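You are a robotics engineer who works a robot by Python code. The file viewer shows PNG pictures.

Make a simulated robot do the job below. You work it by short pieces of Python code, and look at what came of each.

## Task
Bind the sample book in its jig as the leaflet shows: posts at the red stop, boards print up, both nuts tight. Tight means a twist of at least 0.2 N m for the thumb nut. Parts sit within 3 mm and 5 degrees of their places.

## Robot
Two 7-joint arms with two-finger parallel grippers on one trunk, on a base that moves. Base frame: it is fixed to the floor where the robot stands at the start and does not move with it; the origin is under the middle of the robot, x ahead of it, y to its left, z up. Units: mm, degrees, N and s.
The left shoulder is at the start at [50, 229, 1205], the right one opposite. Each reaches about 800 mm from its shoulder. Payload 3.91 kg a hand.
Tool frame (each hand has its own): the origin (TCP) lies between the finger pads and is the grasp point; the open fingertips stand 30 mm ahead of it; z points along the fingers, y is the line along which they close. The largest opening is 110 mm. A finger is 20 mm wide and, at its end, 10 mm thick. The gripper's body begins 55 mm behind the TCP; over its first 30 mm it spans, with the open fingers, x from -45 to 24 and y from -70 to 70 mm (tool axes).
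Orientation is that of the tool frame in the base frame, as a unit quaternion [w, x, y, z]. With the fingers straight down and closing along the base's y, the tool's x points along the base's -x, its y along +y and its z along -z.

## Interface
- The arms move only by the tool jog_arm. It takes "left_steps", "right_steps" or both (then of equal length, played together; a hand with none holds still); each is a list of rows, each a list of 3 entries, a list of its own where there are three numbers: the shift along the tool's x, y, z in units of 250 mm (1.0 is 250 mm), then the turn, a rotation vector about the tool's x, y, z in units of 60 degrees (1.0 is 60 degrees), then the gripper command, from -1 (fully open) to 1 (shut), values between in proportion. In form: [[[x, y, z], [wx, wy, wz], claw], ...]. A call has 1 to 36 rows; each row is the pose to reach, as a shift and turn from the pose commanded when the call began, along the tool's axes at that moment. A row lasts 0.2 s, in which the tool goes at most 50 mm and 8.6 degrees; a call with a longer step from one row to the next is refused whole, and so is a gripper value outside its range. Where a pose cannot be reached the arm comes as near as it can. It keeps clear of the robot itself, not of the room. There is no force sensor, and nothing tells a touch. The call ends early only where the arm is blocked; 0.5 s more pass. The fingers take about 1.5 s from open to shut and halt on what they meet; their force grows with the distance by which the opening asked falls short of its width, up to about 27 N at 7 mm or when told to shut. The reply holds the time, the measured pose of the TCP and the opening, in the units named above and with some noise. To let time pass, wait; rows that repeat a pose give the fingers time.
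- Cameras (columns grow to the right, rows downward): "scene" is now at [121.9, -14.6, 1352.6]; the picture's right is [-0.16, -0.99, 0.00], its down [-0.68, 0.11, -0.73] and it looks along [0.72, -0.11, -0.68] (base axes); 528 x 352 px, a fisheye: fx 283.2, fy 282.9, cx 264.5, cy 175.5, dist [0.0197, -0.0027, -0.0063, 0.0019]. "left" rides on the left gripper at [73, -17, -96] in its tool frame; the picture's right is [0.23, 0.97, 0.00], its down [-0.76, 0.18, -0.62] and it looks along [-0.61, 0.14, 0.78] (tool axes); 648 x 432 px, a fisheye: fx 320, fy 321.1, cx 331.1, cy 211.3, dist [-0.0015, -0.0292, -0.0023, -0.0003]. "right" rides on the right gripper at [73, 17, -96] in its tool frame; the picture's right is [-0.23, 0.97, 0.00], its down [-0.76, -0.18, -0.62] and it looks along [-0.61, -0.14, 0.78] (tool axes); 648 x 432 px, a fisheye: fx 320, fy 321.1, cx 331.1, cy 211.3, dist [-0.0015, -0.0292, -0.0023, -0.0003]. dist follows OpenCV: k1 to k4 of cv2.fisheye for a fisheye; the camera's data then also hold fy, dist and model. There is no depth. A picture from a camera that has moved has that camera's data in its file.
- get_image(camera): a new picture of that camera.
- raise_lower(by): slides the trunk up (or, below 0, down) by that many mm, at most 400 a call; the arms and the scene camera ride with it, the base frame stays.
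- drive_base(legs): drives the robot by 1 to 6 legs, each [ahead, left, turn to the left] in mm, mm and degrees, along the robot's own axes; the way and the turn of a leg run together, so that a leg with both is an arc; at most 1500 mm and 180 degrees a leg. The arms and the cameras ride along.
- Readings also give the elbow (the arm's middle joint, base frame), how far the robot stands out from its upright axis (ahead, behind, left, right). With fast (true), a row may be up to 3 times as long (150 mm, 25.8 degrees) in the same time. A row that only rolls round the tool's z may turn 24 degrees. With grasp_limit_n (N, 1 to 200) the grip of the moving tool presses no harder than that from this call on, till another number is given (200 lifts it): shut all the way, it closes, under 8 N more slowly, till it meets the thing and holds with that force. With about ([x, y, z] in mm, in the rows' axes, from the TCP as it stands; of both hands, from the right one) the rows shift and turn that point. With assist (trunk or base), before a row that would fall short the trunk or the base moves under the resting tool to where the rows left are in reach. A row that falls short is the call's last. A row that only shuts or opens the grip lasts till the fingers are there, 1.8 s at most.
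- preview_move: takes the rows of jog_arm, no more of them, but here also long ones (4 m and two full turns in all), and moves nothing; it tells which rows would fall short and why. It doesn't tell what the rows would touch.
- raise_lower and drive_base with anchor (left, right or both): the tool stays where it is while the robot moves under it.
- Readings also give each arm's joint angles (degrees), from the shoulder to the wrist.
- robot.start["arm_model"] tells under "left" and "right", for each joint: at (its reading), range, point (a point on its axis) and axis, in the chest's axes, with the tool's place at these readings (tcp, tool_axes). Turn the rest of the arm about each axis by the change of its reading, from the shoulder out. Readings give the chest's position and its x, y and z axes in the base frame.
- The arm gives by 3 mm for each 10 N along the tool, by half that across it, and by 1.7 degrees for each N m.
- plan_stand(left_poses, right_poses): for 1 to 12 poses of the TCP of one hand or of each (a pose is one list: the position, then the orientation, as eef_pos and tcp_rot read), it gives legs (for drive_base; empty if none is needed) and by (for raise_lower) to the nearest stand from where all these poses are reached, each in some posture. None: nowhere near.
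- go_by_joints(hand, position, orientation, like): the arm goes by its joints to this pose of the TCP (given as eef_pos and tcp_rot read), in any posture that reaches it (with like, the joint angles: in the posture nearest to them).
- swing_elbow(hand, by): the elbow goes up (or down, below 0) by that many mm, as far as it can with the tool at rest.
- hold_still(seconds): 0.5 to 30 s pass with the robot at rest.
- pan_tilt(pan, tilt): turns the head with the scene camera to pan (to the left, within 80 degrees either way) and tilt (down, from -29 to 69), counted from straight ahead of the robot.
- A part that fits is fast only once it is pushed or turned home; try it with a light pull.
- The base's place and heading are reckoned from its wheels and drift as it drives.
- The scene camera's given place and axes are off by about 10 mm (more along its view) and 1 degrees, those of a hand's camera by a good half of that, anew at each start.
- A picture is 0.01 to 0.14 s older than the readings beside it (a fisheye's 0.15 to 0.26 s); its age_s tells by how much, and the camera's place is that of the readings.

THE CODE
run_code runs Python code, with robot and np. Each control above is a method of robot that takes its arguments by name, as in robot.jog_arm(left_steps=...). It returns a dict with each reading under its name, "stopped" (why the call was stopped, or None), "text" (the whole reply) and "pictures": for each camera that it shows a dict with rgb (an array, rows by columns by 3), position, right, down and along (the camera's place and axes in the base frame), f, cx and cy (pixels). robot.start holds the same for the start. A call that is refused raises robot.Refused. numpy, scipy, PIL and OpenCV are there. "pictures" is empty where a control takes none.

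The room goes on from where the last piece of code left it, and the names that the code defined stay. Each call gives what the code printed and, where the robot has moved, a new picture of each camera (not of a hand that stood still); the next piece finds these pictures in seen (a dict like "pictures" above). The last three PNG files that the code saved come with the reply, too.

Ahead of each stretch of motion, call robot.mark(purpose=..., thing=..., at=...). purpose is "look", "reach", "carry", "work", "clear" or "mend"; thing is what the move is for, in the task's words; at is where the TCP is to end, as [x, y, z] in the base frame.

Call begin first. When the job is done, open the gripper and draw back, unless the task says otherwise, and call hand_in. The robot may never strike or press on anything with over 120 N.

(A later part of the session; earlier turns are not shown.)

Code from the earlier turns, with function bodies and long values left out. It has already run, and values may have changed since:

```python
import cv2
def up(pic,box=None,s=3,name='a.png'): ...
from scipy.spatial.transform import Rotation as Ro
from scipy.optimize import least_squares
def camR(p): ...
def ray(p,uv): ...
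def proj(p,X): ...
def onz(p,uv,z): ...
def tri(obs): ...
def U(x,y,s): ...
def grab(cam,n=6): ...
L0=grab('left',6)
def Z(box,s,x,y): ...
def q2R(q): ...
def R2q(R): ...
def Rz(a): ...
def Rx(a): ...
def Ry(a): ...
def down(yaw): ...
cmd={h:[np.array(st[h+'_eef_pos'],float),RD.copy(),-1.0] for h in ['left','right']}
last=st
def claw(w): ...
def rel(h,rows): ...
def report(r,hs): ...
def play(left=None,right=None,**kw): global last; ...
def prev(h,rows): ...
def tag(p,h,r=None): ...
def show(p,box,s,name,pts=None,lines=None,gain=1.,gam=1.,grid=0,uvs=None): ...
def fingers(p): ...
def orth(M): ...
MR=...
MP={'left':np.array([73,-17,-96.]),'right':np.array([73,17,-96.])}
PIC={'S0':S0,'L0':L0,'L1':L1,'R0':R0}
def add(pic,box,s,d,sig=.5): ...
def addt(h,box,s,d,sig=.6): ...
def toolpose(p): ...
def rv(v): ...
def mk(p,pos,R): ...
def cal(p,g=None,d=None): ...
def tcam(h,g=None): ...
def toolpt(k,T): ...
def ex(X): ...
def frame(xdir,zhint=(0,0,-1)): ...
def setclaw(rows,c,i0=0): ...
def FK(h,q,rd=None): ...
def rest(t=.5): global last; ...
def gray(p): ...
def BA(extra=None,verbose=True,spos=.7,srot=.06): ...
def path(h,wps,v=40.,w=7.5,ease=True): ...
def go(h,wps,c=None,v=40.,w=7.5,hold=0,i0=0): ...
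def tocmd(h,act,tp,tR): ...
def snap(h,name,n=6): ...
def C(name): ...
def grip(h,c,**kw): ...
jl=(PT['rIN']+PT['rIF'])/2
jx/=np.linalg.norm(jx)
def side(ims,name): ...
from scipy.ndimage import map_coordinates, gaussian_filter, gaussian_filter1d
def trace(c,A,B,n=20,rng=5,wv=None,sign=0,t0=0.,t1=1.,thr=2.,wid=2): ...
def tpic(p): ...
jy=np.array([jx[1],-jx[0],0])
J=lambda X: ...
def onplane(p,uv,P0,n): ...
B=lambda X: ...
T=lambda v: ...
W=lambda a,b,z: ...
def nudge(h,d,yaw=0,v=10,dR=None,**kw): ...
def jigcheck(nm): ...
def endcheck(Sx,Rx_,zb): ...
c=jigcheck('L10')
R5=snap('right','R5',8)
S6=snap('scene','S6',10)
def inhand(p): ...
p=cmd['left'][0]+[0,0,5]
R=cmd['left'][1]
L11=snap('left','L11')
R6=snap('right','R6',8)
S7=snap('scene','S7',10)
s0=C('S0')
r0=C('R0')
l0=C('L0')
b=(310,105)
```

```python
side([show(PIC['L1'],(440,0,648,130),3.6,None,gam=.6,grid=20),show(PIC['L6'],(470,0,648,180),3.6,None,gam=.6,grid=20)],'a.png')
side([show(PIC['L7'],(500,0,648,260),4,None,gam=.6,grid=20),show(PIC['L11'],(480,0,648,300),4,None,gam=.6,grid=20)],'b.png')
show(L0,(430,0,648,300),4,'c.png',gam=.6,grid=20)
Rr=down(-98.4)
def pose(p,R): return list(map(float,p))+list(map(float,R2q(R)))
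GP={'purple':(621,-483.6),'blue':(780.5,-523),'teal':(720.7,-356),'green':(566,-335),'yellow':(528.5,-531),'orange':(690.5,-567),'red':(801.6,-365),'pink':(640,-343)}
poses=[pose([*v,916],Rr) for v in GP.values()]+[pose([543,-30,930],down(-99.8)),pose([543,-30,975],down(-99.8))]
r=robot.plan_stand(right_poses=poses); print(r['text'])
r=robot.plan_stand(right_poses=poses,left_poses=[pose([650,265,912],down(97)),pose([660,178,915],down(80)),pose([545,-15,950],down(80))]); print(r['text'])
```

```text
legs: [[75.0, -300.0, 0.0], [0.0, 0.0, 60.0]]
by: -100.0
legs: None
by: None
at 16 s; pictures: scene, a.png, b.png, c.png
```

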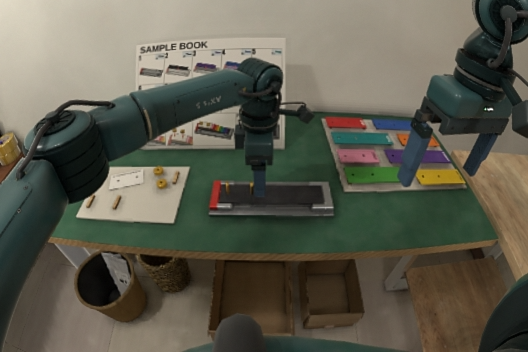

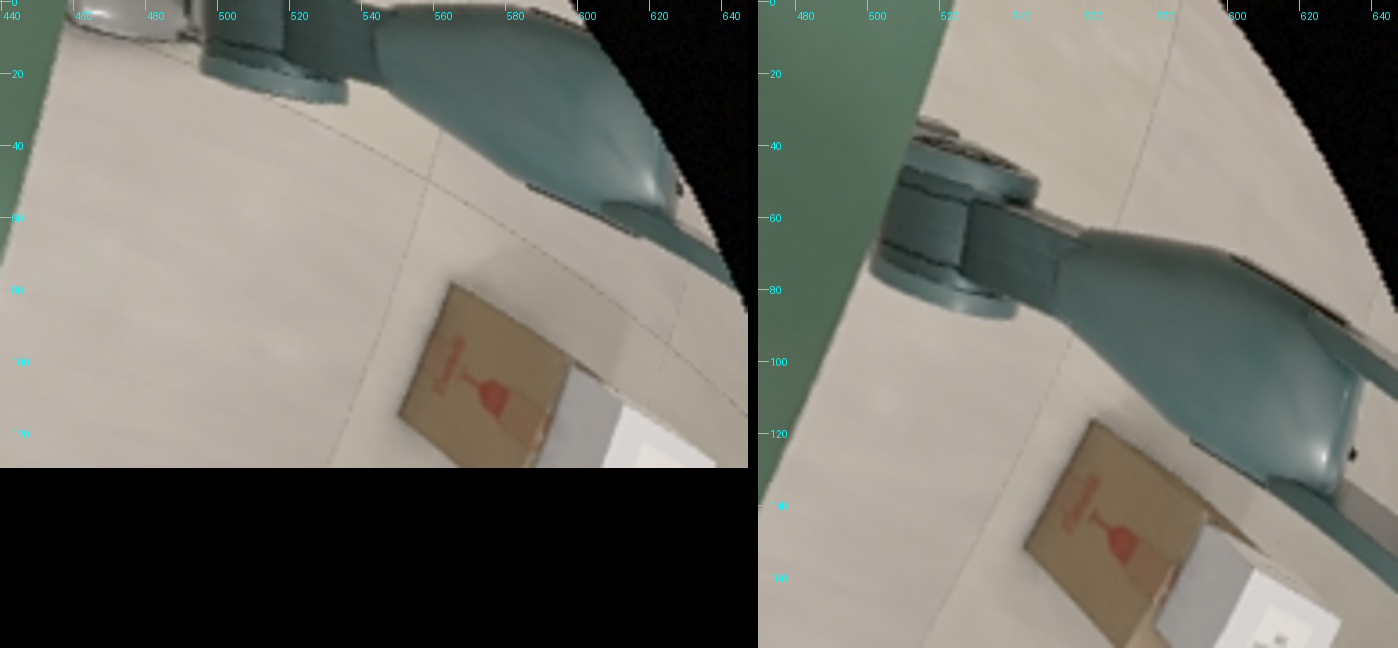

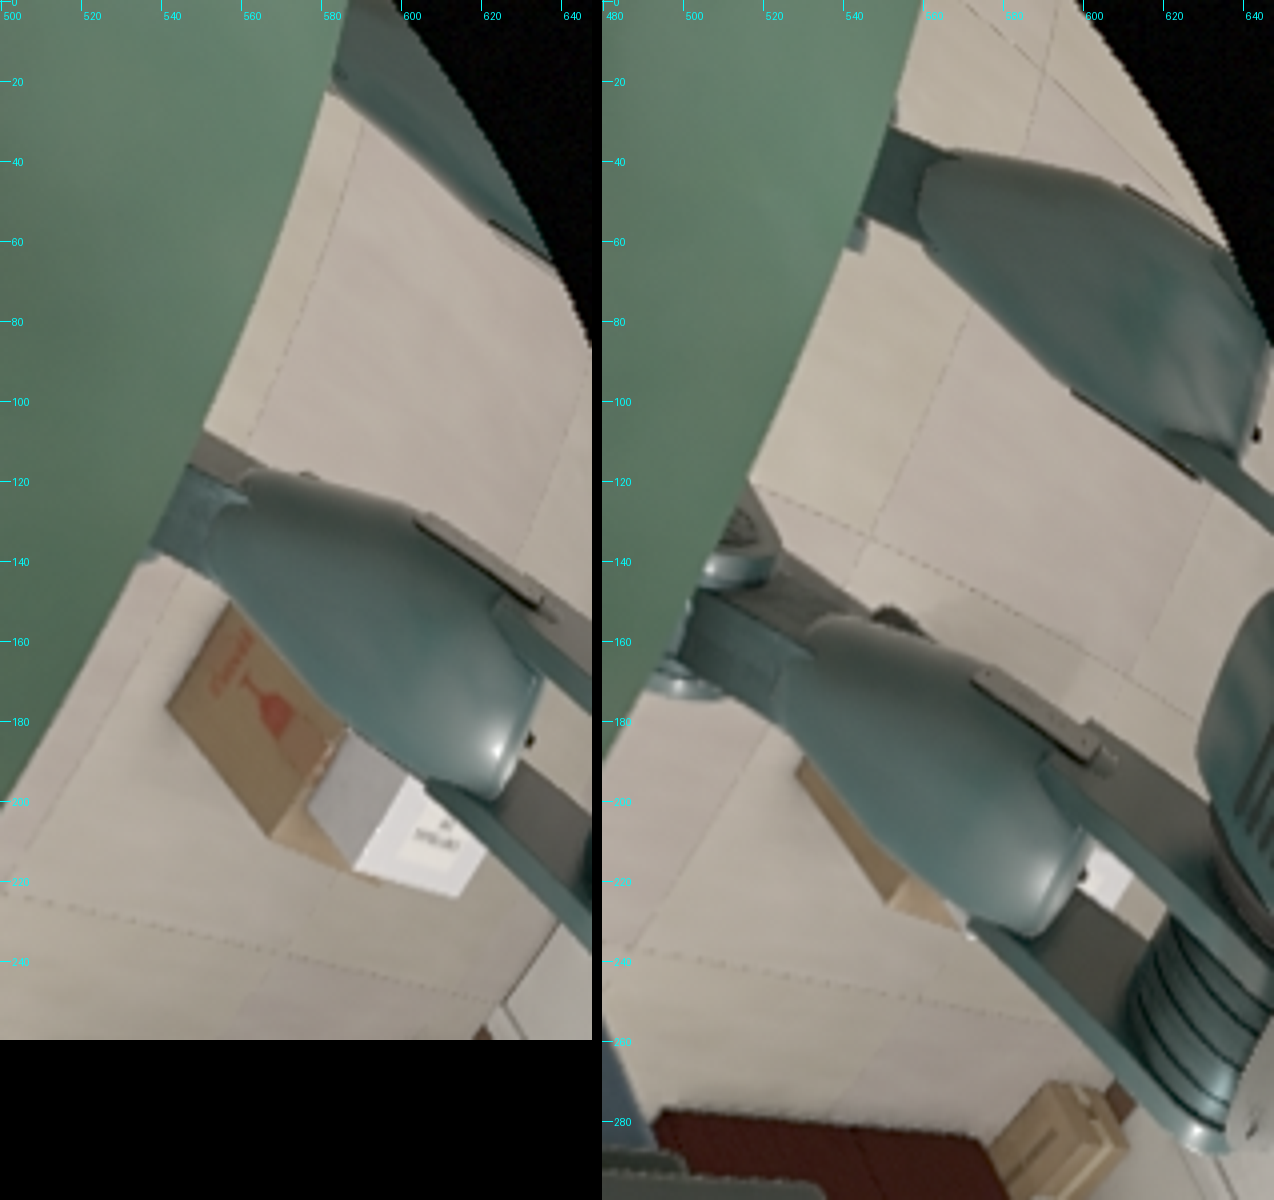

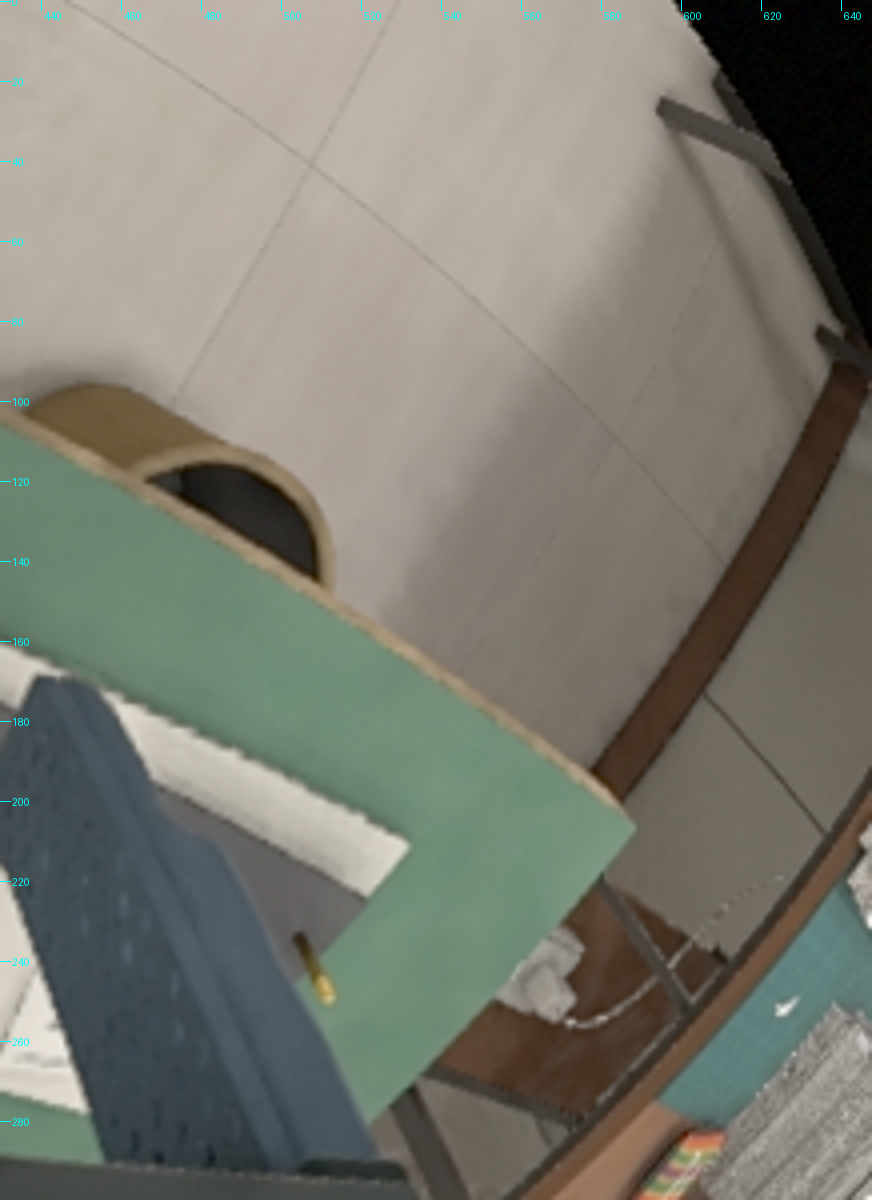

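```python
c1,c6,c7,c11=C('L1'),C('L6'),C('L7'),C('L11')
print('screw',tri([(c1,(628.5,52)),(c6,(635,126)),(c7,(632,185)),(c11,(599.5,218.5))]))
print('shell bottom',tri([(c1,(546.5,24)),(c6,(552.5,87)),(c7,(553,145)),(c11,(524,181))]))
print('disc front',tri([(c1,(496,18)),(c6,(501,74)),(c11,(491,171))]))
print('disc back',tri([(c1,(536,28)),(c6,(541,87.5)),(c11,(510,173.5))]))
for z in (0,50,150): print('foot',z,onz(c1,[(458,5),(475,11),(490,11)],z))
print('hip',onz(c11,[(611,252),(629,190)],900),onz(c11,[(611,252),(629,190)],850))
print('bench top edge',onz(s0,[U(1492,717,3),U(1560,830,3),U(1358,455,3)],880),onz(r0,[U(165,0,2.5),U(265,330,2.5),U(190,0,2.5)],880))
print('bench corner',tri([(s0,U(1358,455,3)),(r0,U(370,712,2.5))]))
print('shelf corner',tri([(s0,U(1218,812,3)),(r0,U(535,262,2.5))]))
print('left basket',onz(s0,[U(400,960,3),U(438,900,3)],0),onz(s0,[U(510,878,3)],0))
print('box1 NR top',onz(s0,[U(880,1002,3)],196))
```

```text
screw (array([-26.52, 140.55, 713.5 ]), [array([-0.1, -1.2]), array([-0.2,  1.7]), array([-0.3,  0.2]), array([ 0.4, -0.6])])
shell bottom (array([108.73, 157.77, 571.92]), [array([ 0. , -1.6]), array([1.4, 3. ]), array([-1. , -0.3]), array([-0.6, -1.1])])
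disc front (array([191.12, 172.36, 513.56]), [array([ 4.8, -2. ]), array([6.6, 4.6]), array([-10.9,  -3.1])])
disc back (array([103.16, 175.32, 518.56]), [array([-1.8, -1.7]), array([-0.8,  1.8]), array([2.3, 0.1])])
foot 0 [[ 84.52 164.02   0.  ]
 [ 14.81 175.64   0.  ]
 [-48.47 163.12   0.  ]]
foot 50 [[104.68 164.34  50.  ]
 [ 38.01 175.45  50.  ]
 [-22.51 163.48  50.  ]]
foot 150 [[144.99 164.97 150.  ]
 [ 84.41 175.07 150.  ]
 [ 29.41 164.19 150.  ]]
hip [[195.77  48.28 900.  ]
 [234.23 -37.71 900.  ]] [[ 98.03 100.34 850.  ]
 [147.5  -10.29 850.  ]]
bench top edge [[ 300.43 -608.31  880.  ]
 [ 186.65 -607.73  880.  ]
 [ 628.65 -693.31  880.  ]] [[  65.17 -600.33  880.  ]
 [ 303.53 -611.77  880.  ]
 [  81.87 -578.39  880.  ]]
bench corner (array([ 1166.7 , -1430.95,   376.62]), [array([0.6, 1. ]), array([0.8, 1.3])])
shelf corner (array([ 429.91, -580.26,  504.35]), [array([5.8, 2.8]), array([8. , 4.1])])
left basket [[597.93 580.98   0.  ]
 [708.8  516.63   0.  ]] [[744.16 385.51   0.  ]]
box1 NR top [[ 401.84 -168.62  196.  ]]
at 16 s; pictures: none, as the robot has not moved
```

```python
for nm,ps in [('red',[poses[6]]),('blue',[poses[1]]),('purple',[poses[0]]),('red+blue',[poses[6],poses[1]]),('teal',[poses[2]])]:
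    print(nm,robot.plan_stand(right_poses=ps)['text'].replace('\n',' '))
for x in (650,700,750,800,850):
    print(x,robot.plan_stand(right_poses=[pose([x,-250,916],Rr)],left_poses=[pose([x,250,916],down(80))])['text'].replace('\n',' '))
for k in ['purple','blue','red']:
    rows=path('right',[([*GP[k],960],Rr),([*GP[k],916],Rr)]); print(k); _=prev('right',rows)
```

```text
red legs: [[75.0, -225.0, 0.0], [0.0, 0.0, 60.0]] by: -100.0
blue legs: [[75.0, -300.0, 0.0], [0.0, 0.0, 60.0]] by: -100.0
purple legs: [[75.0, -75.0, 0.0], [0.0, 0.0, 15.0]] by: 0.0
red+blue legs: [[75.0, -300.0, 0.0], [0.0, 0.0, 60.0]] by: -100.0
teal legs: [[75.0, -75.0, 0.0], [0.0, 0.0, 30.0]] by: -100.0
650 legs: [[75.0, 0.0, 0.0]] by: -100.0
700 legs: [[75.0, 0.0, 0.0]] by: -100.0
750 legs: None by: None
800 legs: None by: None
850 legs: None by: None
purple
right hand would fall short: row 12, 13, 14, 15, 16, 17 (row 12: joint 1, 2 at its end (1 is at the shoulder); short by 10.0 mm and 2.0 degrees; no clear posture reaches the last pose from here; it does with the base 100.0 mm ahead and 0.0 to the left; it does with the tool turned by [-4.0, -30.0, 0.0] degrees about the base axes; with assist the robot looks for a place from which the rows are in reach)
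blue
right hand would fall short: row 10, 11, 12, 13, 14, 15, 16, 17, 18 (row 10: joint 1, 2 at its end (1 is at the shoulder); short by 40.0 mm and 7.0 degrees; no clear posture reaches the last pose from here; it does with the base 300.0 mm ahead and 0.0 to the left; with assist the robot looks for a place from which the rows are in reach)
red
right hand would fall short: row 8, 9, 10, 11, 12, 13, 14, 15, 16, 17 (row 8: joint 1, 2 at its end (1 is at the shoulder); short by 4.0 mm and 0.0 degrees; no clear posture reaches the last pose from here; it does with the base 300.0 mm ahead and 0.0 to the left; with assist the robot looks for a place from which the rows are in reach)
at 16 s; pictures: scene
```

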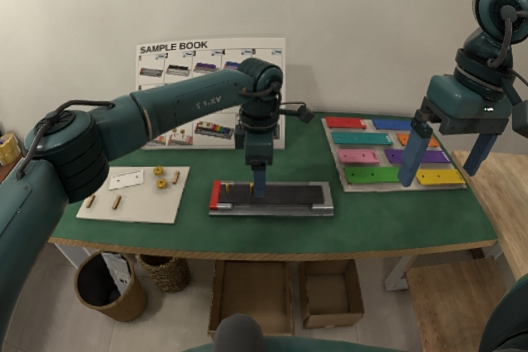

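```python
t=cmd['left'][0]+jx*76+[0,0,6]
robot.mark(purpose='clear',thing='back board with the posts',at=t.tolist())
r=play(left=go('left',[(t,cmd['left'][1])],v=35))
L12=snap('left','L12',8); S8=snap('scene','S8',10); R7=snap('right','R7',8)
show(L12,(220,0,450,210),6,'a.png',gam=.7)
show(PIC['L11'],(220,130,380,270),9,'b.png',gam=.7)
```

```text
left pos [549.7  12.3 986.7] err [-0.09 -0.52  1.1 ] rot err [-0.01 -0.04  0.13] w 80.1 q [88.2, 6.8, -92.9, 61.5, -89.9, 86.3, -45.1]
t 17.5 stopped None chest [0.9, 0.6, 1205.4] base [-2.2, -2.3, -0.0]
at 17 s; pictures: scene, left, a.png, b.png
```

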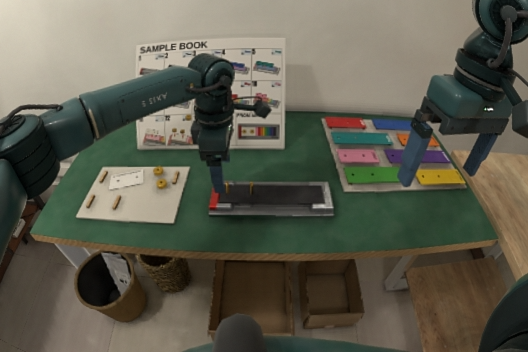

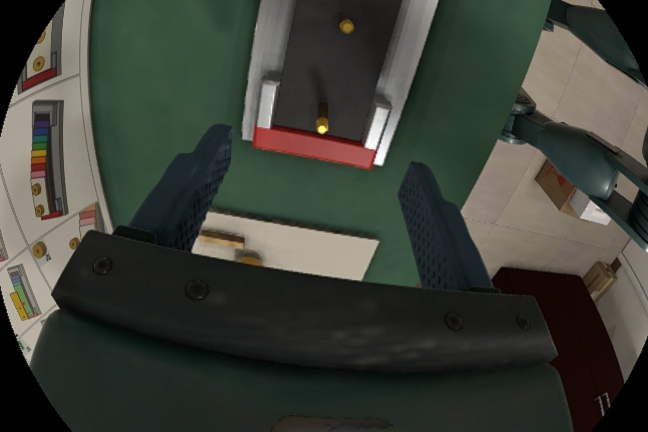

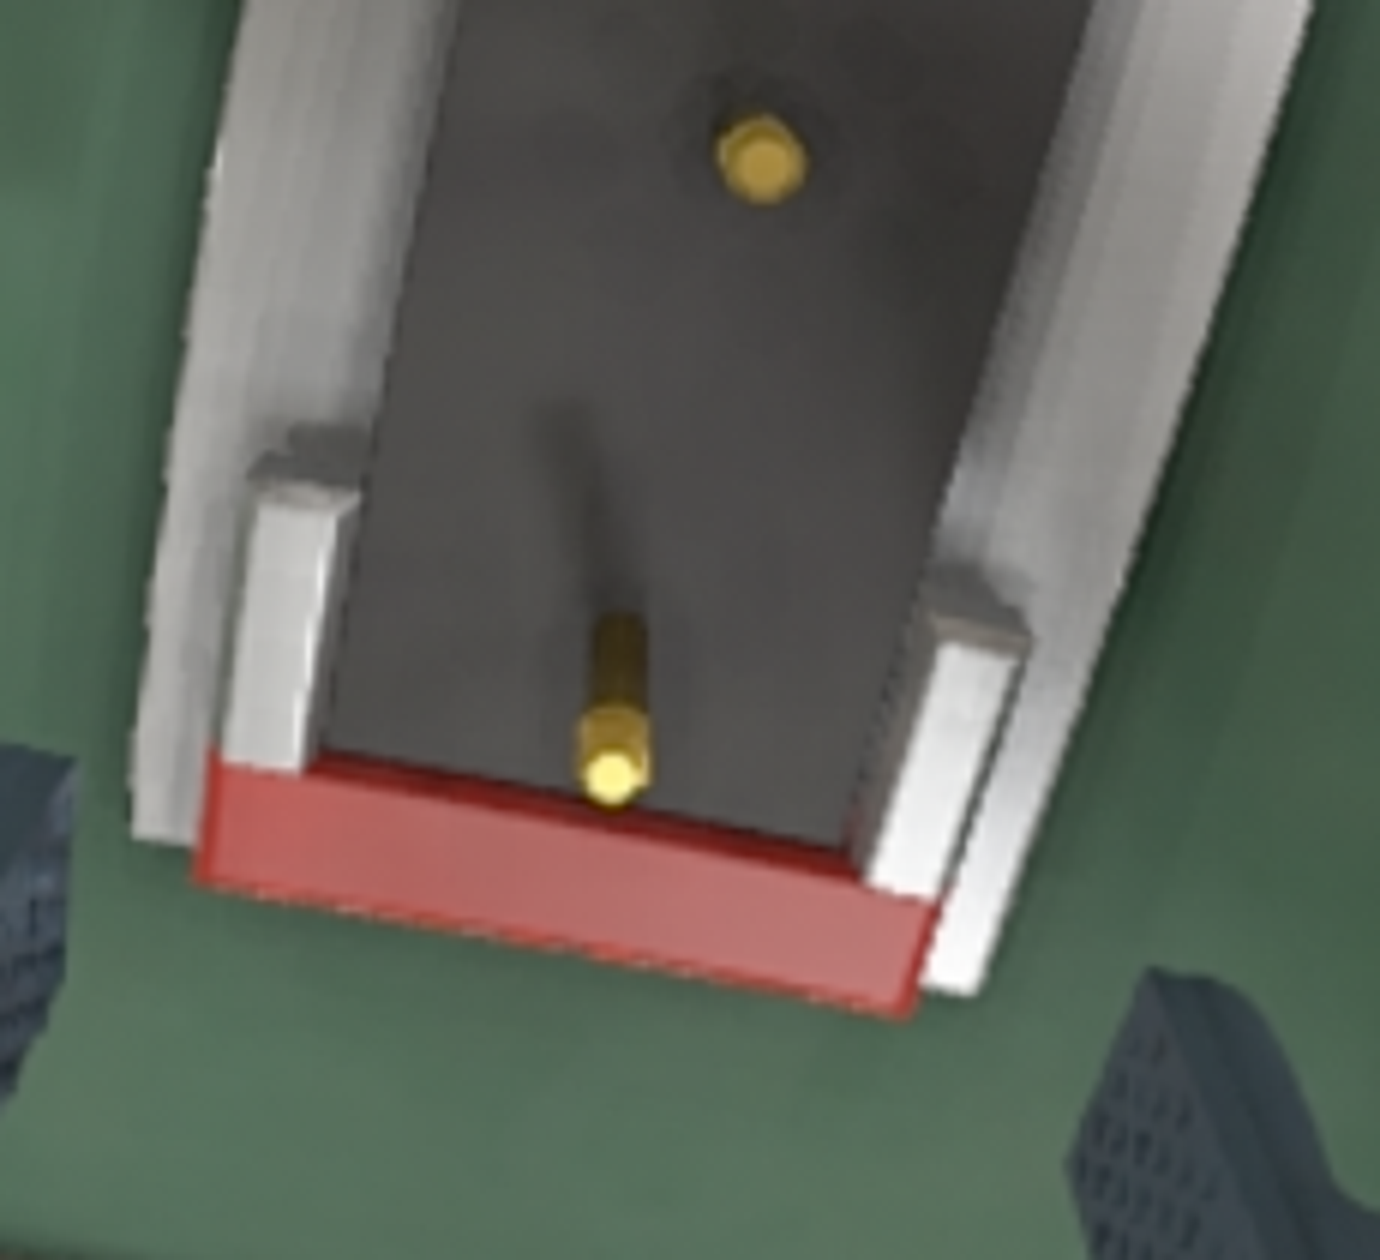

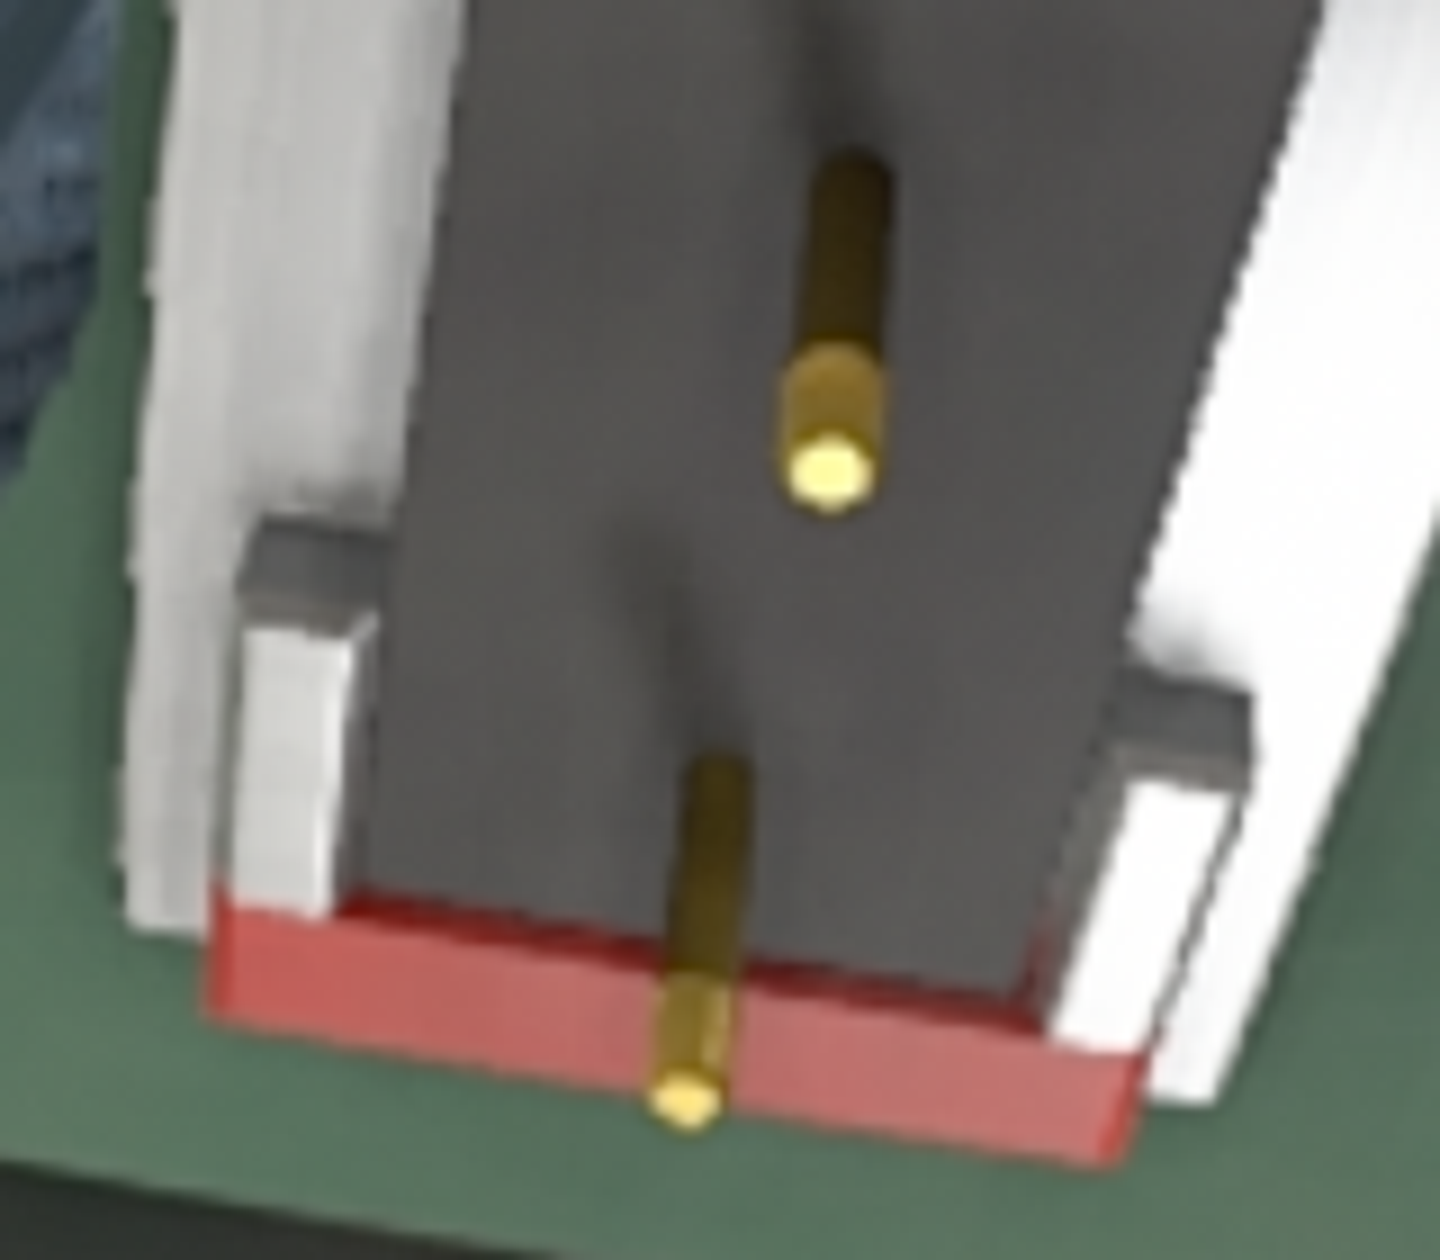

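```python
def blob(p,uv,r,wv=(1,1,1),frac=.5,dark=False):
    im=p['rgbf']@np.array(wv,float); 
    if dark: im=-im
    for it in range(3):
        s=np.arange(-r,r+.01,.25); X,Y=np.meshgrid(uv[0]+s,uv[1]+s); v=map_coordinates(im,[Y,X],order=1); D=np.hypot(X-uv[0],Y-uv[1])
        hi=np.percentile(v[D<r*.4],80); lo=np.median(v[(D>r*.85)&(D<=r)]); m=(v>lo+frac*(hi-lo))&(D<=r)
        uv=np.array([X[m].mean(),Y[m].mean()])
    return uv,2*np.sqrt(m.sum()/16/np.pi)
L11=PIC['L11']
pt={}
pt['L12','t1']=blob(L12,Z((220,0),6,609,777),7,(0,.5,1))[0]; pt['L12','t2']=blob(L12,Z((220,0),6,762,166),6.5,(0,.3,1))[0]
pt['L11','t1']=blob(L11,Z((220,130),9,686,1100),6,(0,.5,1))[0]; pt['L11','t2']=blob(L11,Z((220,130),9,829,472),6.5,(0,.5,1))[0]
pt['L12','f1']=np.array(Z((220,0),6,622,611)); pt['L11','f1']=np.array(Z((220,130),9,721,750)); pt['L11','f2']=np.array(Z((220,130),9,856,146))
pt['L12','cF']=np.array(Z((220,0),6,132,836)); pt['L12','cN']=np.array(Z((220,0),6,976,996)); pt['L11','cF']=np.array(Z((220,130),9,125,925)); pt['L11','cN']=np.array(Z((220,130),9,1216,1105))
pt['L12','wFo']=np.array(Z((220,0),6,262,503)); pt['L12','wFi']=np.array(Z((220,0),6,342,512)); pt['L12','wNi']=np.array(Z((220,0),6,941,641)); pt['L12','wNo']=np.array(Z((220,0),6,1014,655))
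pt['L11','wFo']=np.array(Z((220,130),9,245,626)); pt['L11','wFi']=np.array(Z((220,130),9,356,637)); pt['L11','wNi']=np.array(Z((220,130),9,1131,780)); pt['L11','wNo']=np.array(Z((220,130),9,1233,794))
pt['L12','rFo']=np.array(Z((220,0),6,222,762)); pt['L12','rFi']=np.array(Z((220,0),6,304,772)); pt['L12','rNi']=np.array(Z((220,0),6,863,883)); pt['L12','rNo']=np.array(Z((220,0),6,936,901))
pt['L11','rFo']=np.array(Z((220,130),9,231,906)); pt['L11','rFi']=np.array(Z((220,130),9,332,917)); pt['L11','rNi']=np.array(Z((220,130),9,1052,1042)); pt['L11','rNo']=np.array(Z((220,130),9,1148,1054))
pt['L12','oF']=np.array(Z((220,0),6,191,880)); pt['L12','oN']=np.array(Z((220,0),6,912,1022)); pt['L11','oF']=np.array(Z((220,130),9,203,1018)); pt['L11','oN']=np.array(Z((220,130),9,1118,1168))
for k in ['t1','t2','f1','cF','cN','wFo','wFi','wNi','wNo','rFo','rFi','rNi','rNo','oF','oN']:
    X,e=tri([(cal(L11),pt['L11',k]),(cal(L12),pt['L12',k])]); print(k,J(X),round(X[2],1),e[0])
print(blob(L12,Z((220,0),6,609,777),7,(0,.5,1)),blob(L12,Z((220,0),6,762,166),6.5,(0,.3,1)),blob(L12,Z((220,0),6,762,160),11,(1,.3,-1)))
```

```text
t1 [-24.47   1.44] 942.4 [0.4 0.1]
t2 [-73.72   0.87] 941.0 [0.5 0.1]
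f1 [-26.78   1.8 ] 908.3 [0.4 0.1]
cF [11.21 48.26] 898.1 [0.7 0. ]
cN [ 12.14 -47.08] 897.4 [-0.2 -0.1]
wFo [-31.49  37.29] 909.3 [1.2 0.1]
wFi [-31.59  29.47] 908.5 [0.7 0.1]
wNi [-30.85 -28.35] 908.8 [0.2 0.1]
wNo [-31.24 -35.87] 908.8 [-0.2 -0. ]
rFo [-5.   37.24] 910.6 [0.5 0. ]
rFi [-5.04 29.17] 909.9 [0.6 0.1]
rNi [ -4.58 -28.03] 910.2 [-0.3 -0.1]
rNo [ -3.75 -36.18] 909.0 [-0.4 -0.1]
oF [ 9.35 39.32] 909.2 [0.5 0. ]
oN [ 11.46 -37.9 ] 907.5 [0.1 0. ]
(array([321.78, 129.09]), np.float64(7.943861462534231)) (array([347.28,  27.47]), np.float64(9.356025796273888)) (array([346.45,  26.31]), np.float64(12.231338704589191))
at 17 s; pictures: none, as the robot has not moved
```

```python
sift=cv2.SIFT_create(contrastThreshold=0.01)
def feats(p,s=2):
    g=cv2.resize(np.clip(255*(gray(p)/255)**.7,0,255).astype(np.uint8),None,fx=s,fy=s,interpolation=cv2.INTER_CUBIC)
    k,d=sift.detectAndCompute(g,None); return (np.array([a.pt for a in k])+.5)/s-.5,d
def match(p,q,ratio=.75):
    a,da=feats(p); b,db=feats(q); m=cv2.BFMatcher().knnMatch(da,db,k=2)
    m=[x for x,y in m if x.distance<ratio*y.distance]; A=np.array([a[x.queryIdx] for x in m]); B=np.array([b[x.trainIdx] for x in m])
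    k=np.linalg.norm(A-B,axis=1)>1.5; return A[k],B[k]
def relpose(n1,n2,extra=None):
    c1,c2=cal(PIC[n1]),cal(PIC[n2]); A,B=match(PIC[n1],PIC[n2])
    if extra is not None: A=np.vstack([A,extra[0]]); B=np.vstack([B,extra[1]])
    d1,d2=ray(c1,A),ray(c2,B); t0=c2['position']-c1['position']
    def f(x):
        t=t0+x[:3]; e=d2@rv(x[3:]).T; n=np.cross(t,d1); n/=np.linalg.norm(n,axis=1)[:,None]; return (n*e).sum(1)*320
    k=np.abs(f(np.zeros(6)))<8
    for th in (3,1.2,.8):
        s=least_squares(lambda x:np.concatenate([f(x)[k]/.3,x[:3]/3,x[3:]/1.5]),np.zeros(6),loss='cauchy'); k=np.abs(f(s.x))<th
    print(n1,n2,k.sum(),len(k),'rms',f(s.x)[k].std(),'corr',s.x,'+-',np.sqrt(np.diag(np.linalg.inv(s.jac.T@s.jac))))
    return A[k],B[k],s.x
ks=['t1','t2','f1','cF','cN','wFo','wFi','wNi','wNo','rFo','rFi','rNi','rNo','oF','oN']
A,B,x=relpose('L11','L12',([pt['L11',k] for k in ks],[pt['L12',k] for k in ks]))
show(L11,None,2,'a.png',uvs=A)
for a,b in [('L3','L4'),('L1','L3'),('L6','L7'),('L7','L8'),('L8','L9'),('L9','L11')]: relpose(a,b)
for k in ['L1','L3','L4','L6','L7','L8','L9','L10','L11','L12']:
    p=PIC[k]; R=camR(p)@MR['left'].T; print(k,p['q'],'read-cmd',p['tp']-p['cp'],np.degrees(Ro.from_matrix(R@p['cR'].T).as_rotvec()),'cam-cmd',p['position']-R@MP['left']-p['cp'])
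```

```text
L11 L12 112 273 rms 0.31999484182389487 corr [ 0.35 -0.24  2.06 -0.09 -0.08  0.08] +- [0.51 2.98 0.41 0.07 0.03 0.1 ]
L3 L4 115 250 rms 0.3291610760065165 corr [-1.15 -0.18  0.07  0.02 -0.15 -0.01] +- [0.26 0.34 2.99 0.05 0.09 0.03]
L1 L3 83 223 rms 0.2536766760071727 corr [ 0.82  0.13  0.17 -0.1  -0.27 -0.14] +- [0.78 0.62 2.93 0.08 0.16 0.04]
L6 L7 99 245 rms 0.2851339161653082 corr [ 1.52 -0.64  1.6  -0.04 -0.16  0.17] +- [0.73 3.04 1.53 0.09 0.12 0.16]
L7 L8 50 165 rms 0.2572584152703616 corr [-2.14  0.17  0.84 -0.    0.51 -1.17] +- [0.66 2.97 0.53 0.07 0.06 0.11]
L8 L9 246 370 rms 0.30852282554730925 corr [ 1.13 -0.03  1.35  0.04  0.3  -0.2 ] +- [2.12 2.01 1.91 0.05 0.02 0.02]
L9 L11 140 286 rms 0.32163543660000726 corr [ 0.57 -1.21  0.2   0.26  0.23  0.08] +- [0.4  0.76 2.97 0.11 0.11 0.04]
L1 [94.6, 39.2, -91.0, 76.9, -87.0, 92.5, -66.2] read-cmd [-0.6  1.7  0.2] [-0.06 -0.25  0.04] cam-cmd [-2.47  1.75 -0.07]
L3 [87.5, 37.4, -95.9, 71.4, -92.3, 83.7, -67.3] read-cmd [-0.68  2.64 -1.44] [-0.19  0.21 -0.33] cam-cmd [-1.44  2.71 -2.39]
L4 [83.4, 36.5, -97.1, 70.8, -94.9, 79.1, -65.7] read-cmd [-0.21  1.85 -0.19] [-0.05 -0.2  -0.02] cam-cmd [-2.74  2.69 -1.36]
L6 [90.2, 25.4, -93.5, 72.6, -88.9, 87.0, -52.7] read-cmd [ 1.3 -2.6 -1.5] [ 0.2   0.07 -0.13] cam-cmd [-1.81  0.36 -1.94]
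L7 [85.2, 9.6, -95.0, 62.0, -91.6, 82.9, -47.3] read-cmd [ 0.12 -1.38 -0.6 ] [ 0.23  0.02 -0.11] cam-cmd [-1.33  0.94 -1.49]
L8 [82.6, -8.4, -95.4, 47.3, -92.5, 81.5, -43.0] read-cmd [ 0.07 -1.31 -0.3 ] [-0.05 -0.21  0.24] cam-cmd [-0.92 -0.4  -1.29]
L9 [82.2, -9.5, -95.5, 45.2, -92.5, 81.3, -44.4] read-cmd [-0.42 -1.2  -1.4 ] [ 0.04 -0.11  0.22] cam-cmd [-1.19 -0.11 -1.26]
L10 [81.9, -9.8, -95.8, 44.8, -92.8, 81.0, -44.5] read-cmd [-1.96 -2.5   5.  ] [ 0.22 -0.36  0.08] cam-cmd [-3.16 -0.3   4.95]
L11 [87.3, -5.9, -93.2, 50.7, -90.2, 85.9, -43.0] read-cmd [ 0.18 -0.24 -0.6 ] [ 0.06 -0.05  0.09] cam-cmd [-1.95 -0.21 -1.94]
L12 [88.2, 6.8, -92.9, 61.5, -89.9, 86.3, -45.1] read-cmd [-0.09 -0.52  1.1 ] [0.09 0.04 0.03] cam-cmd [-3.11  1.35 -1.19]
at 17 s; pictures: a.png
```

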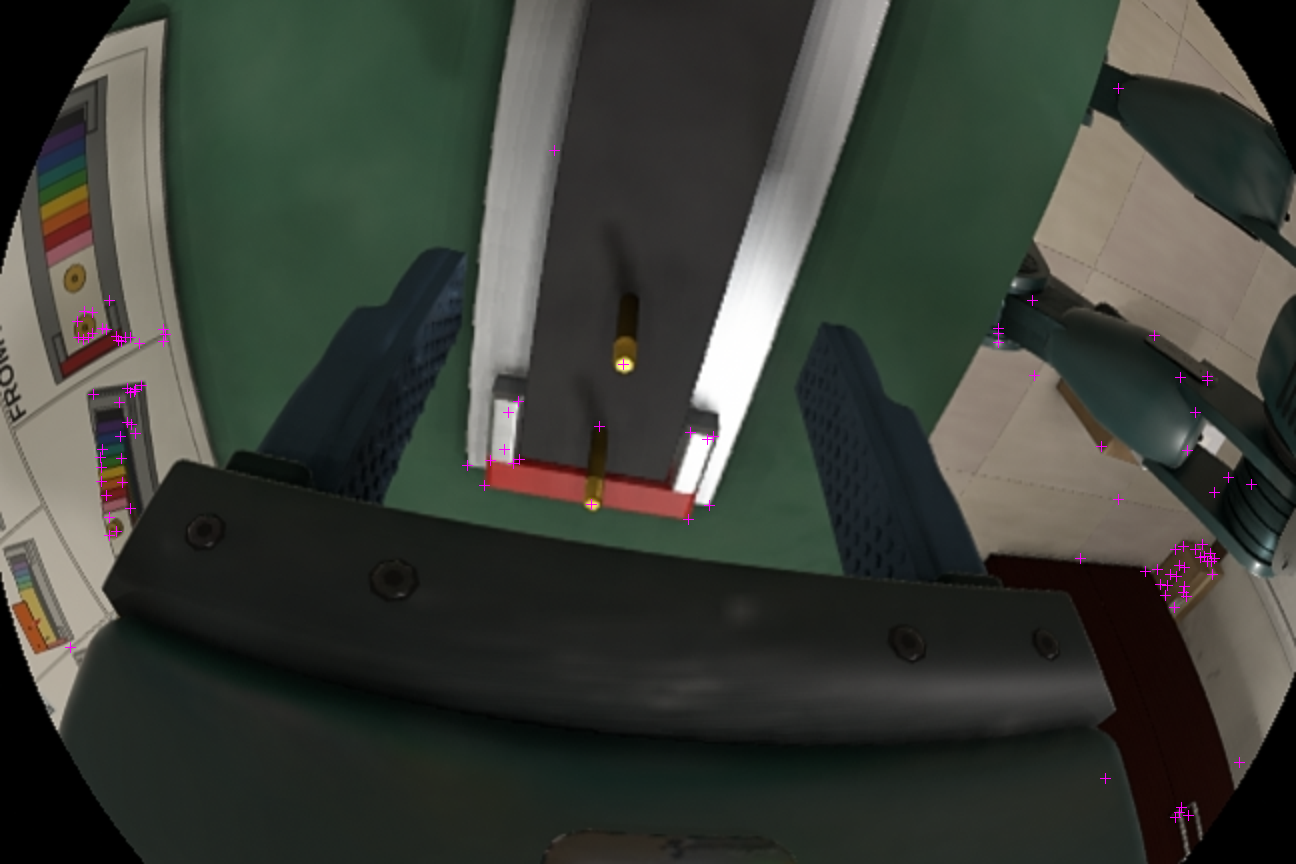

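```python
KR=Rz(-9.8); K0=jl-jx*20+jy*0; K0[2]=898.5
def Kw(X): return K0+np.array(X,float)@KR.T
def camK(c):  # camera in the jig frame
    return mk(c,KR.T@(c['position']-K0),KR.T@camR(c))
def moved(c,x): return mk(c,c['position']+x[:3],rv(x[3:])@camR(c))
M=dict(h1=33.,h2=31.,d=52.4,rp=2.6,e0=17.7,ox=0.,oa=0.,Wb=50.5,zb=-10.,Yb=36.,zr=3.,Yr0=20.5,Yr1=35.,Wi=30.5,Wo=38.5,Yw=-8.,Wr=41.,Yo=36.5)
def mpts(m):
    Rj=Rz(m['oa']); j=lambda x,y,z:Rj@np.array([x+m['ox'],y,z])
    P=dict(t1=(0,0,m['h1']),t2=(0,-m['d'],m['h2']),f1=(0,-m['rp'],0),f2=(0,-m['d']-m['rp'],0),bF0=(27.5,m['e0'],0),bF1=(27.5,-207,0),bN0=(-27.5,m['e0'],0),bN1=(-27.5,-207,0))
    for s,n in ((1,'F'),(-1,'N')):
        P['c'+n]=j(s*m['Wb'],m['Yb'],m['zb']); P['c'+n+'2']=j(s*m['Wb'],-227,m['zb'])
        P['w'+n+'o']=j(s*m['Wo'],m['Yw'],m['zr']); P['w'+n+'i']=j(s*m['Wi'],m['Yw'],m['zr'])
        P['r'+n+'o']=j(s*m['Wo'],m['Yr0'],m['zr']); P['r'+n+'i']=j(s*m['Wi'],m['Yr0'],m['zr'])
        P['o'+n]=j(s*m['Wr'],m['Yo'],m['zr']-1)
    return {k:np.array(v,float) for k,v in P.items()}
def lineres(c,A,B,uv):
    n=np.cross(A-c['position'],B-c['position']); n/=np.linalg.norm(n); return ray(c,uv)@n*c['f']
CK={k:camK(cal(PIC[k])) for k in ('L11','L12')}; EK={}
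def fitM(free,pics,prior=(3,.3)):
    x0=np.concatenate([[M[k] for k in free]]+[DK.get(k,np.zeros(6)) for k in pics])
    def un(x):
        m=dict(M); m.update(zip(free,x)); return m,{k:x[len(free)+6*i:len(free)+6*i+6] for i,k in enumerate(pics)}
    def f(x,det=False):
        m,d=un(x); P=mpts(m); out=[];D=[]
        for k in pics:
            c=moved(CK[k],d[k])
            for (pk,n),uv in pt.items():
                if pk==k:
                    e=proj(c,P[n])-uv; out.append(e/(.2 if n[0]=='t' else .45)); D.append((k,n,e.round(1)))
            for (pk,a,b),uv in EK.items():
                if pk==k and len(uv): e=lineres(c,P[a],P[b],uv); out.append(e/.4); D.append((k,a+b,np.round([e.mean(),e.std()],2)))
            out.append(d[k][:3]/10); out.append(d[k][3:]/np.array([prior[1],prior[1],1.]))
        out.append([(m['rp']-2.6)/.2,(m['d']-52.4)/.3])
        return D if det else np.concatenate(out)
    s=least_squares(f,x0,loss='soft_l1'); m,d=un(s.x); M.update(m); DK.update(d)
    sd=np.sqrt(np.diag(np.linalg.pinv(s.jac.T@s.jac)))
    print('cost',2*s.cost,len(s.fun)); print({k:(round(float(M[k]),2),round(float(e),2)) for k,e in zip(free,sd)}); print(d)
    return f(s.x,True)
DK={}
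fr=['h1','h2','d','rp','ox','oa','Wb','zb','Yb','zr','Yr0','Wi','Wo','Yw','Wr','Yo']
D=fitM(fr,['L11','L12'])
for it in range(2):
    P=mpts(M)
    for k,(y0,y1) in dict(L11=(-25,-140),L12=(-20,-60)).items():
        c=moved(CK[k],DK[k])
        for n,s in (('F',1),('N',-1)):
            EK[k,'b'+n+'0','b'+n+'1']=trace(c,(s*27.5,y0,0),(s*27.5,y1,0),16,3,wv=(1,1,1))
            EK[k,'c'+n,'c'+n+'2']=trace(c,(s*M['Wb']+M['ox'],30,M['zb']),(s*M['Wb']+M['ox'],y1,M['zb']),20,3,wv=(1,0,0))
        EK[k,'bF0','bN0']=np.vstack([trace(c,(s*8,M['e0'],0),(s*25,M['e0'],0),6,2,wv=(-.5,1,0),sign=0) for s in (1,-1)])
        EK[k,'rFi','rNi']=np.vstack([trace(c,(s*8,M['Yr0'],M['zr']),(s*25,M['Yr0'],M['zr']),6,1.5,wv=(1,1,1)) for s in (1,-1)])
    D=fitM(fr+['e0'],['L11','L12'])
for d_ in D: print(*d_)
c=moved(CK['L12'],DK['L12']); show(c,(220,0,450,210),6,'a.png',gam=.7,pts=list(mpts(M).values()),uvs=np.vstack([v for k,v in EK.items() if k[0]=='L12']))
```

```text
cost 24.043234275852544 76
{'h1': (35.53, 0.71), 'h2': (35.89, 0.72), 'd': (52.41, 0.3), 'rp': (2.61, 0.19), 'ox': (-0.92, 0.19), 'oa': (0.19, 0.19), 'Wb': (49.91, 0.52), 'zb': (-10.86, 1.46), 'Yb': (37.69, 1.06), 'zr': (1.46, 0.9), 'Yr0': (20.89, 0.58), 'Wi': (30.1, 0.27), 'Wo': (38.28, 0.34), 'Yw': (-7.7, 0.46), 'Wr': (40.35, 0.38), 'Yo': (36.13, 0.73)}
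{'L11': array([-1.08, -0.93, -3.14, -0.  ,  0.11, -0.03]), 'L12': array([-0.39,  0.92,  0.16, -0.04,  0.04,  0.19])}
cost 67.61231394210029 262
{'h1': (35.11, 0.37), 'h2': (35.23, 0.53), 'd': (52.1, 0.25), 'rp': (2.6, 0.18), 'ox': (-0.98, 0.1), 'oa': (0.08, 0.06), 'Wb': (49.97, 0.28), 'zb': (-11.93, 1.02), 'Yb': (38.46, 0.82), 'zr': (1.05, 0.39), 'Yr0': (21.22, 0.37), 'Wi': (29.96, 0.16), 'Wo': (38.09, 0.18), 'Yw': (-7.43, 0.34), 'Wr': (40.17, 0.21), 'Yo': (36.32, 0.5), 'e0': (18.08, 0.29)}
{'L11': array([-0.75, -0.91, -4.39,  0.19,  0.21,  0.02]), 'L12': array([ 0.08,  0.28, -2.14,  0.39,  0.28,  0.1 ])}
cost 78.1970155930237 261
{'h1': (35.11, 0.37), 'h2': (35.25, 0.53), 'd': (52.1, 0.25), 'rp': (2.6, 0.18), 'ox': (-0.97, 0.1), 'oa': (0.07, 0.06), 'Wb': (49.97, 0.28), 'zb': (-11.93, 1.02), 'Yb': (38.45, 0.82), 'zr': (1.05, 0.39), 'Yr0': (21.21, 0.37), 'Wi': (29.96, 0.16), 'Wo': (38.09, 0.18), 'Yw': (-7.43, 0.34), 'Wr': (40.17, 0.21), 'Yo': (36.31, 0.5), 'e0': (18.08, 0.29)}
{'L11': array([-0.75, -0.86, -4.39,  0.18,  0.21,  0.02]), 'L12': array([ 0.06,  0.31, -2.14,  0.38,  0.28,  0.09])}
L11 t1 [ 0.  -0.1]
L11 t2 [-0.  0.]
L11 f1 [ 0.5 -0.2]
L11 f2 [0.3 0.5]
L11 cF [-0.4 -0.3]
L11 cN [-0.4 -0.2]
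L11 wFo [ 0.8 -0.3]
L11 wFi [0.1 0.6]
L11 wNi [ 0.2 -0.3]
L11 wNo [0.2 0.1]
L11 rFo [ 0.1 -0.5]
L11 rFi [-0.4  0.2]
L11 rNi [-0.7 -0.4]
L11 rNo [-0.8 -0.1]
L11 oF [-0.1  0.1]
L11 oN [0.1 0.1]
L11 bF0bF1 [0.05 0.19]
L11 cFcF2 [0.01 0.24]
L11 bN0bN1 [0.01 0.13]
L11 cNcN2 [-0.06  0.18]
L11 bF0bN0 [-0.02  0.15]
L11 rFirNi [-0.03  0.12]
L12 t1 [-0.1  0.2]
L12 t2 [-0.  -0.1]
L12 f1 [ 0.3 -0. ]
L12 cF [-0.8  0.1]
L12 cN [-0.4  0. ]
L12 wFo [-0.5 -0.3]
L12 wFi [-0.2  0.4]
L12 wNi [-0.2 -0.4]
L12 wNo [0.4 0.5]
L12 rFo [0.1 0.1]
L12 rFi [-0.8  0.6]
L12 rNi [-0.1  0.3]
L12 rNo [-0.1 -0. ]
L12 oF [-0.   0.4]
L12 oN [-0.  -0.8]
L12 bF0bF1 [-0.23  0.72]
L12 cFcF2 [-0.04  0.23]
L12 bN0bN1 [-0.    0.11]
L12 cNcN2 [-0.03  0.2 ]
L12 bF0bN0 [0.01 0.05]
L12 rFirNi [0.07 0.1 ]
at 17 s; pictures: a.png
```

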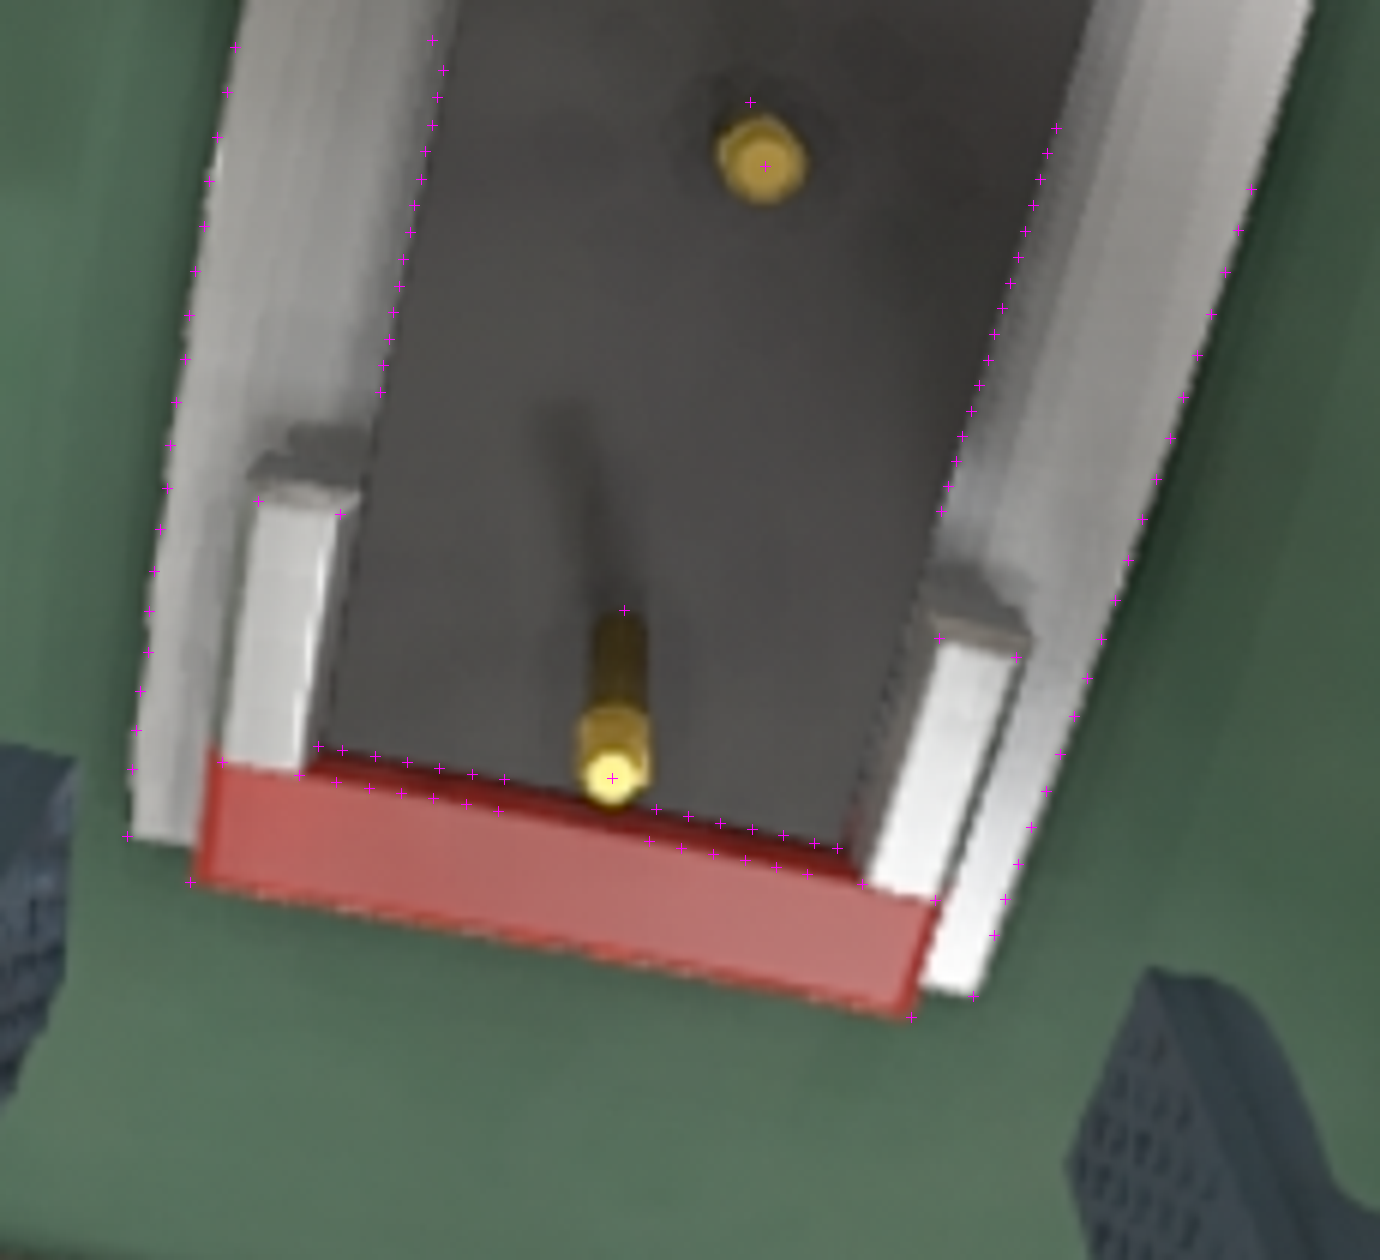

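```python
robot.mark(purpose='clear',thing='back board with the posts',at=[515,225,1050])
r=play(left=go('left',[([515,225,1050],down(82))],v=42))
L13=snap('left','L13',6)
th=np.radians(27.6); V=np.array([[np.sin(th),-(1-np.cos(th))],[1-np.cos(th),np.sin(th)]])/th
al=np.linalg.solve(V,[82+2.2,-161+2.3]); print(al)
before=last
robot.mark(purpose='reach',thing='purple board',at=[621,-484,1000])
r=robot.drive_base(legs=[[float(al[0]),float(al[1]),27.6]]); last=r; print(r['text'])
```

```text
left pos [ 513.7  224.3 1049.3] err [-1.3 -0.7 -0.7] rot err [-0.25 -0.06 -0.19] w 80.1 q [94.2, 42.9, -90.5, 88.3, -86.9, 92.1, -52.7]
t 19.4 stopped None chest [-0.1, -0.2, 1209.7] base [-2.2, -2.3, -0.0]
[  44.34 -175.9 ]
time: 21.6
left_eef_pos: [438.3, 276.5, 1048.3]
left_tcp_rot: [0.0, 0.814, -0.581, 0.002]
left_width: 80.1
left_joint angles: [94.1, 42.7, -90.5, 88.3, -87.0, 92.1, -52.6]
left_elbow: [146.1, 352.7, 1225.7]
right_eef_pos: [488.1, -252.1, 1157.4]
right_tcp_rot: [0.0, -0.235, 0.972, 0.001]
right_width: 110.0
right_joint angles: [-10.7, 126.2, 28.1, 127.8, -53.3, 79.0, -133.3]
right_elbow: [389.4, -532.3, 1391.4]
trunk travel left (down, up): [-429.0, 74.0]
robot x, y, heading: [80.8, -159.2, 27.2]
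stands out: [574.0, 295.0, 488.0, 547.0]
chest position: [82.5, -158.8, 1209.6]
chest axes: [[0.8893, 0.4572, 0.0004], [-0.4572, 0.8893, -0.0002], [-0.0004, 0.0, 1.0]]
head pan, tilt: [-8.9, 43.2]
at 22 s; pictures: scene, right, left
```

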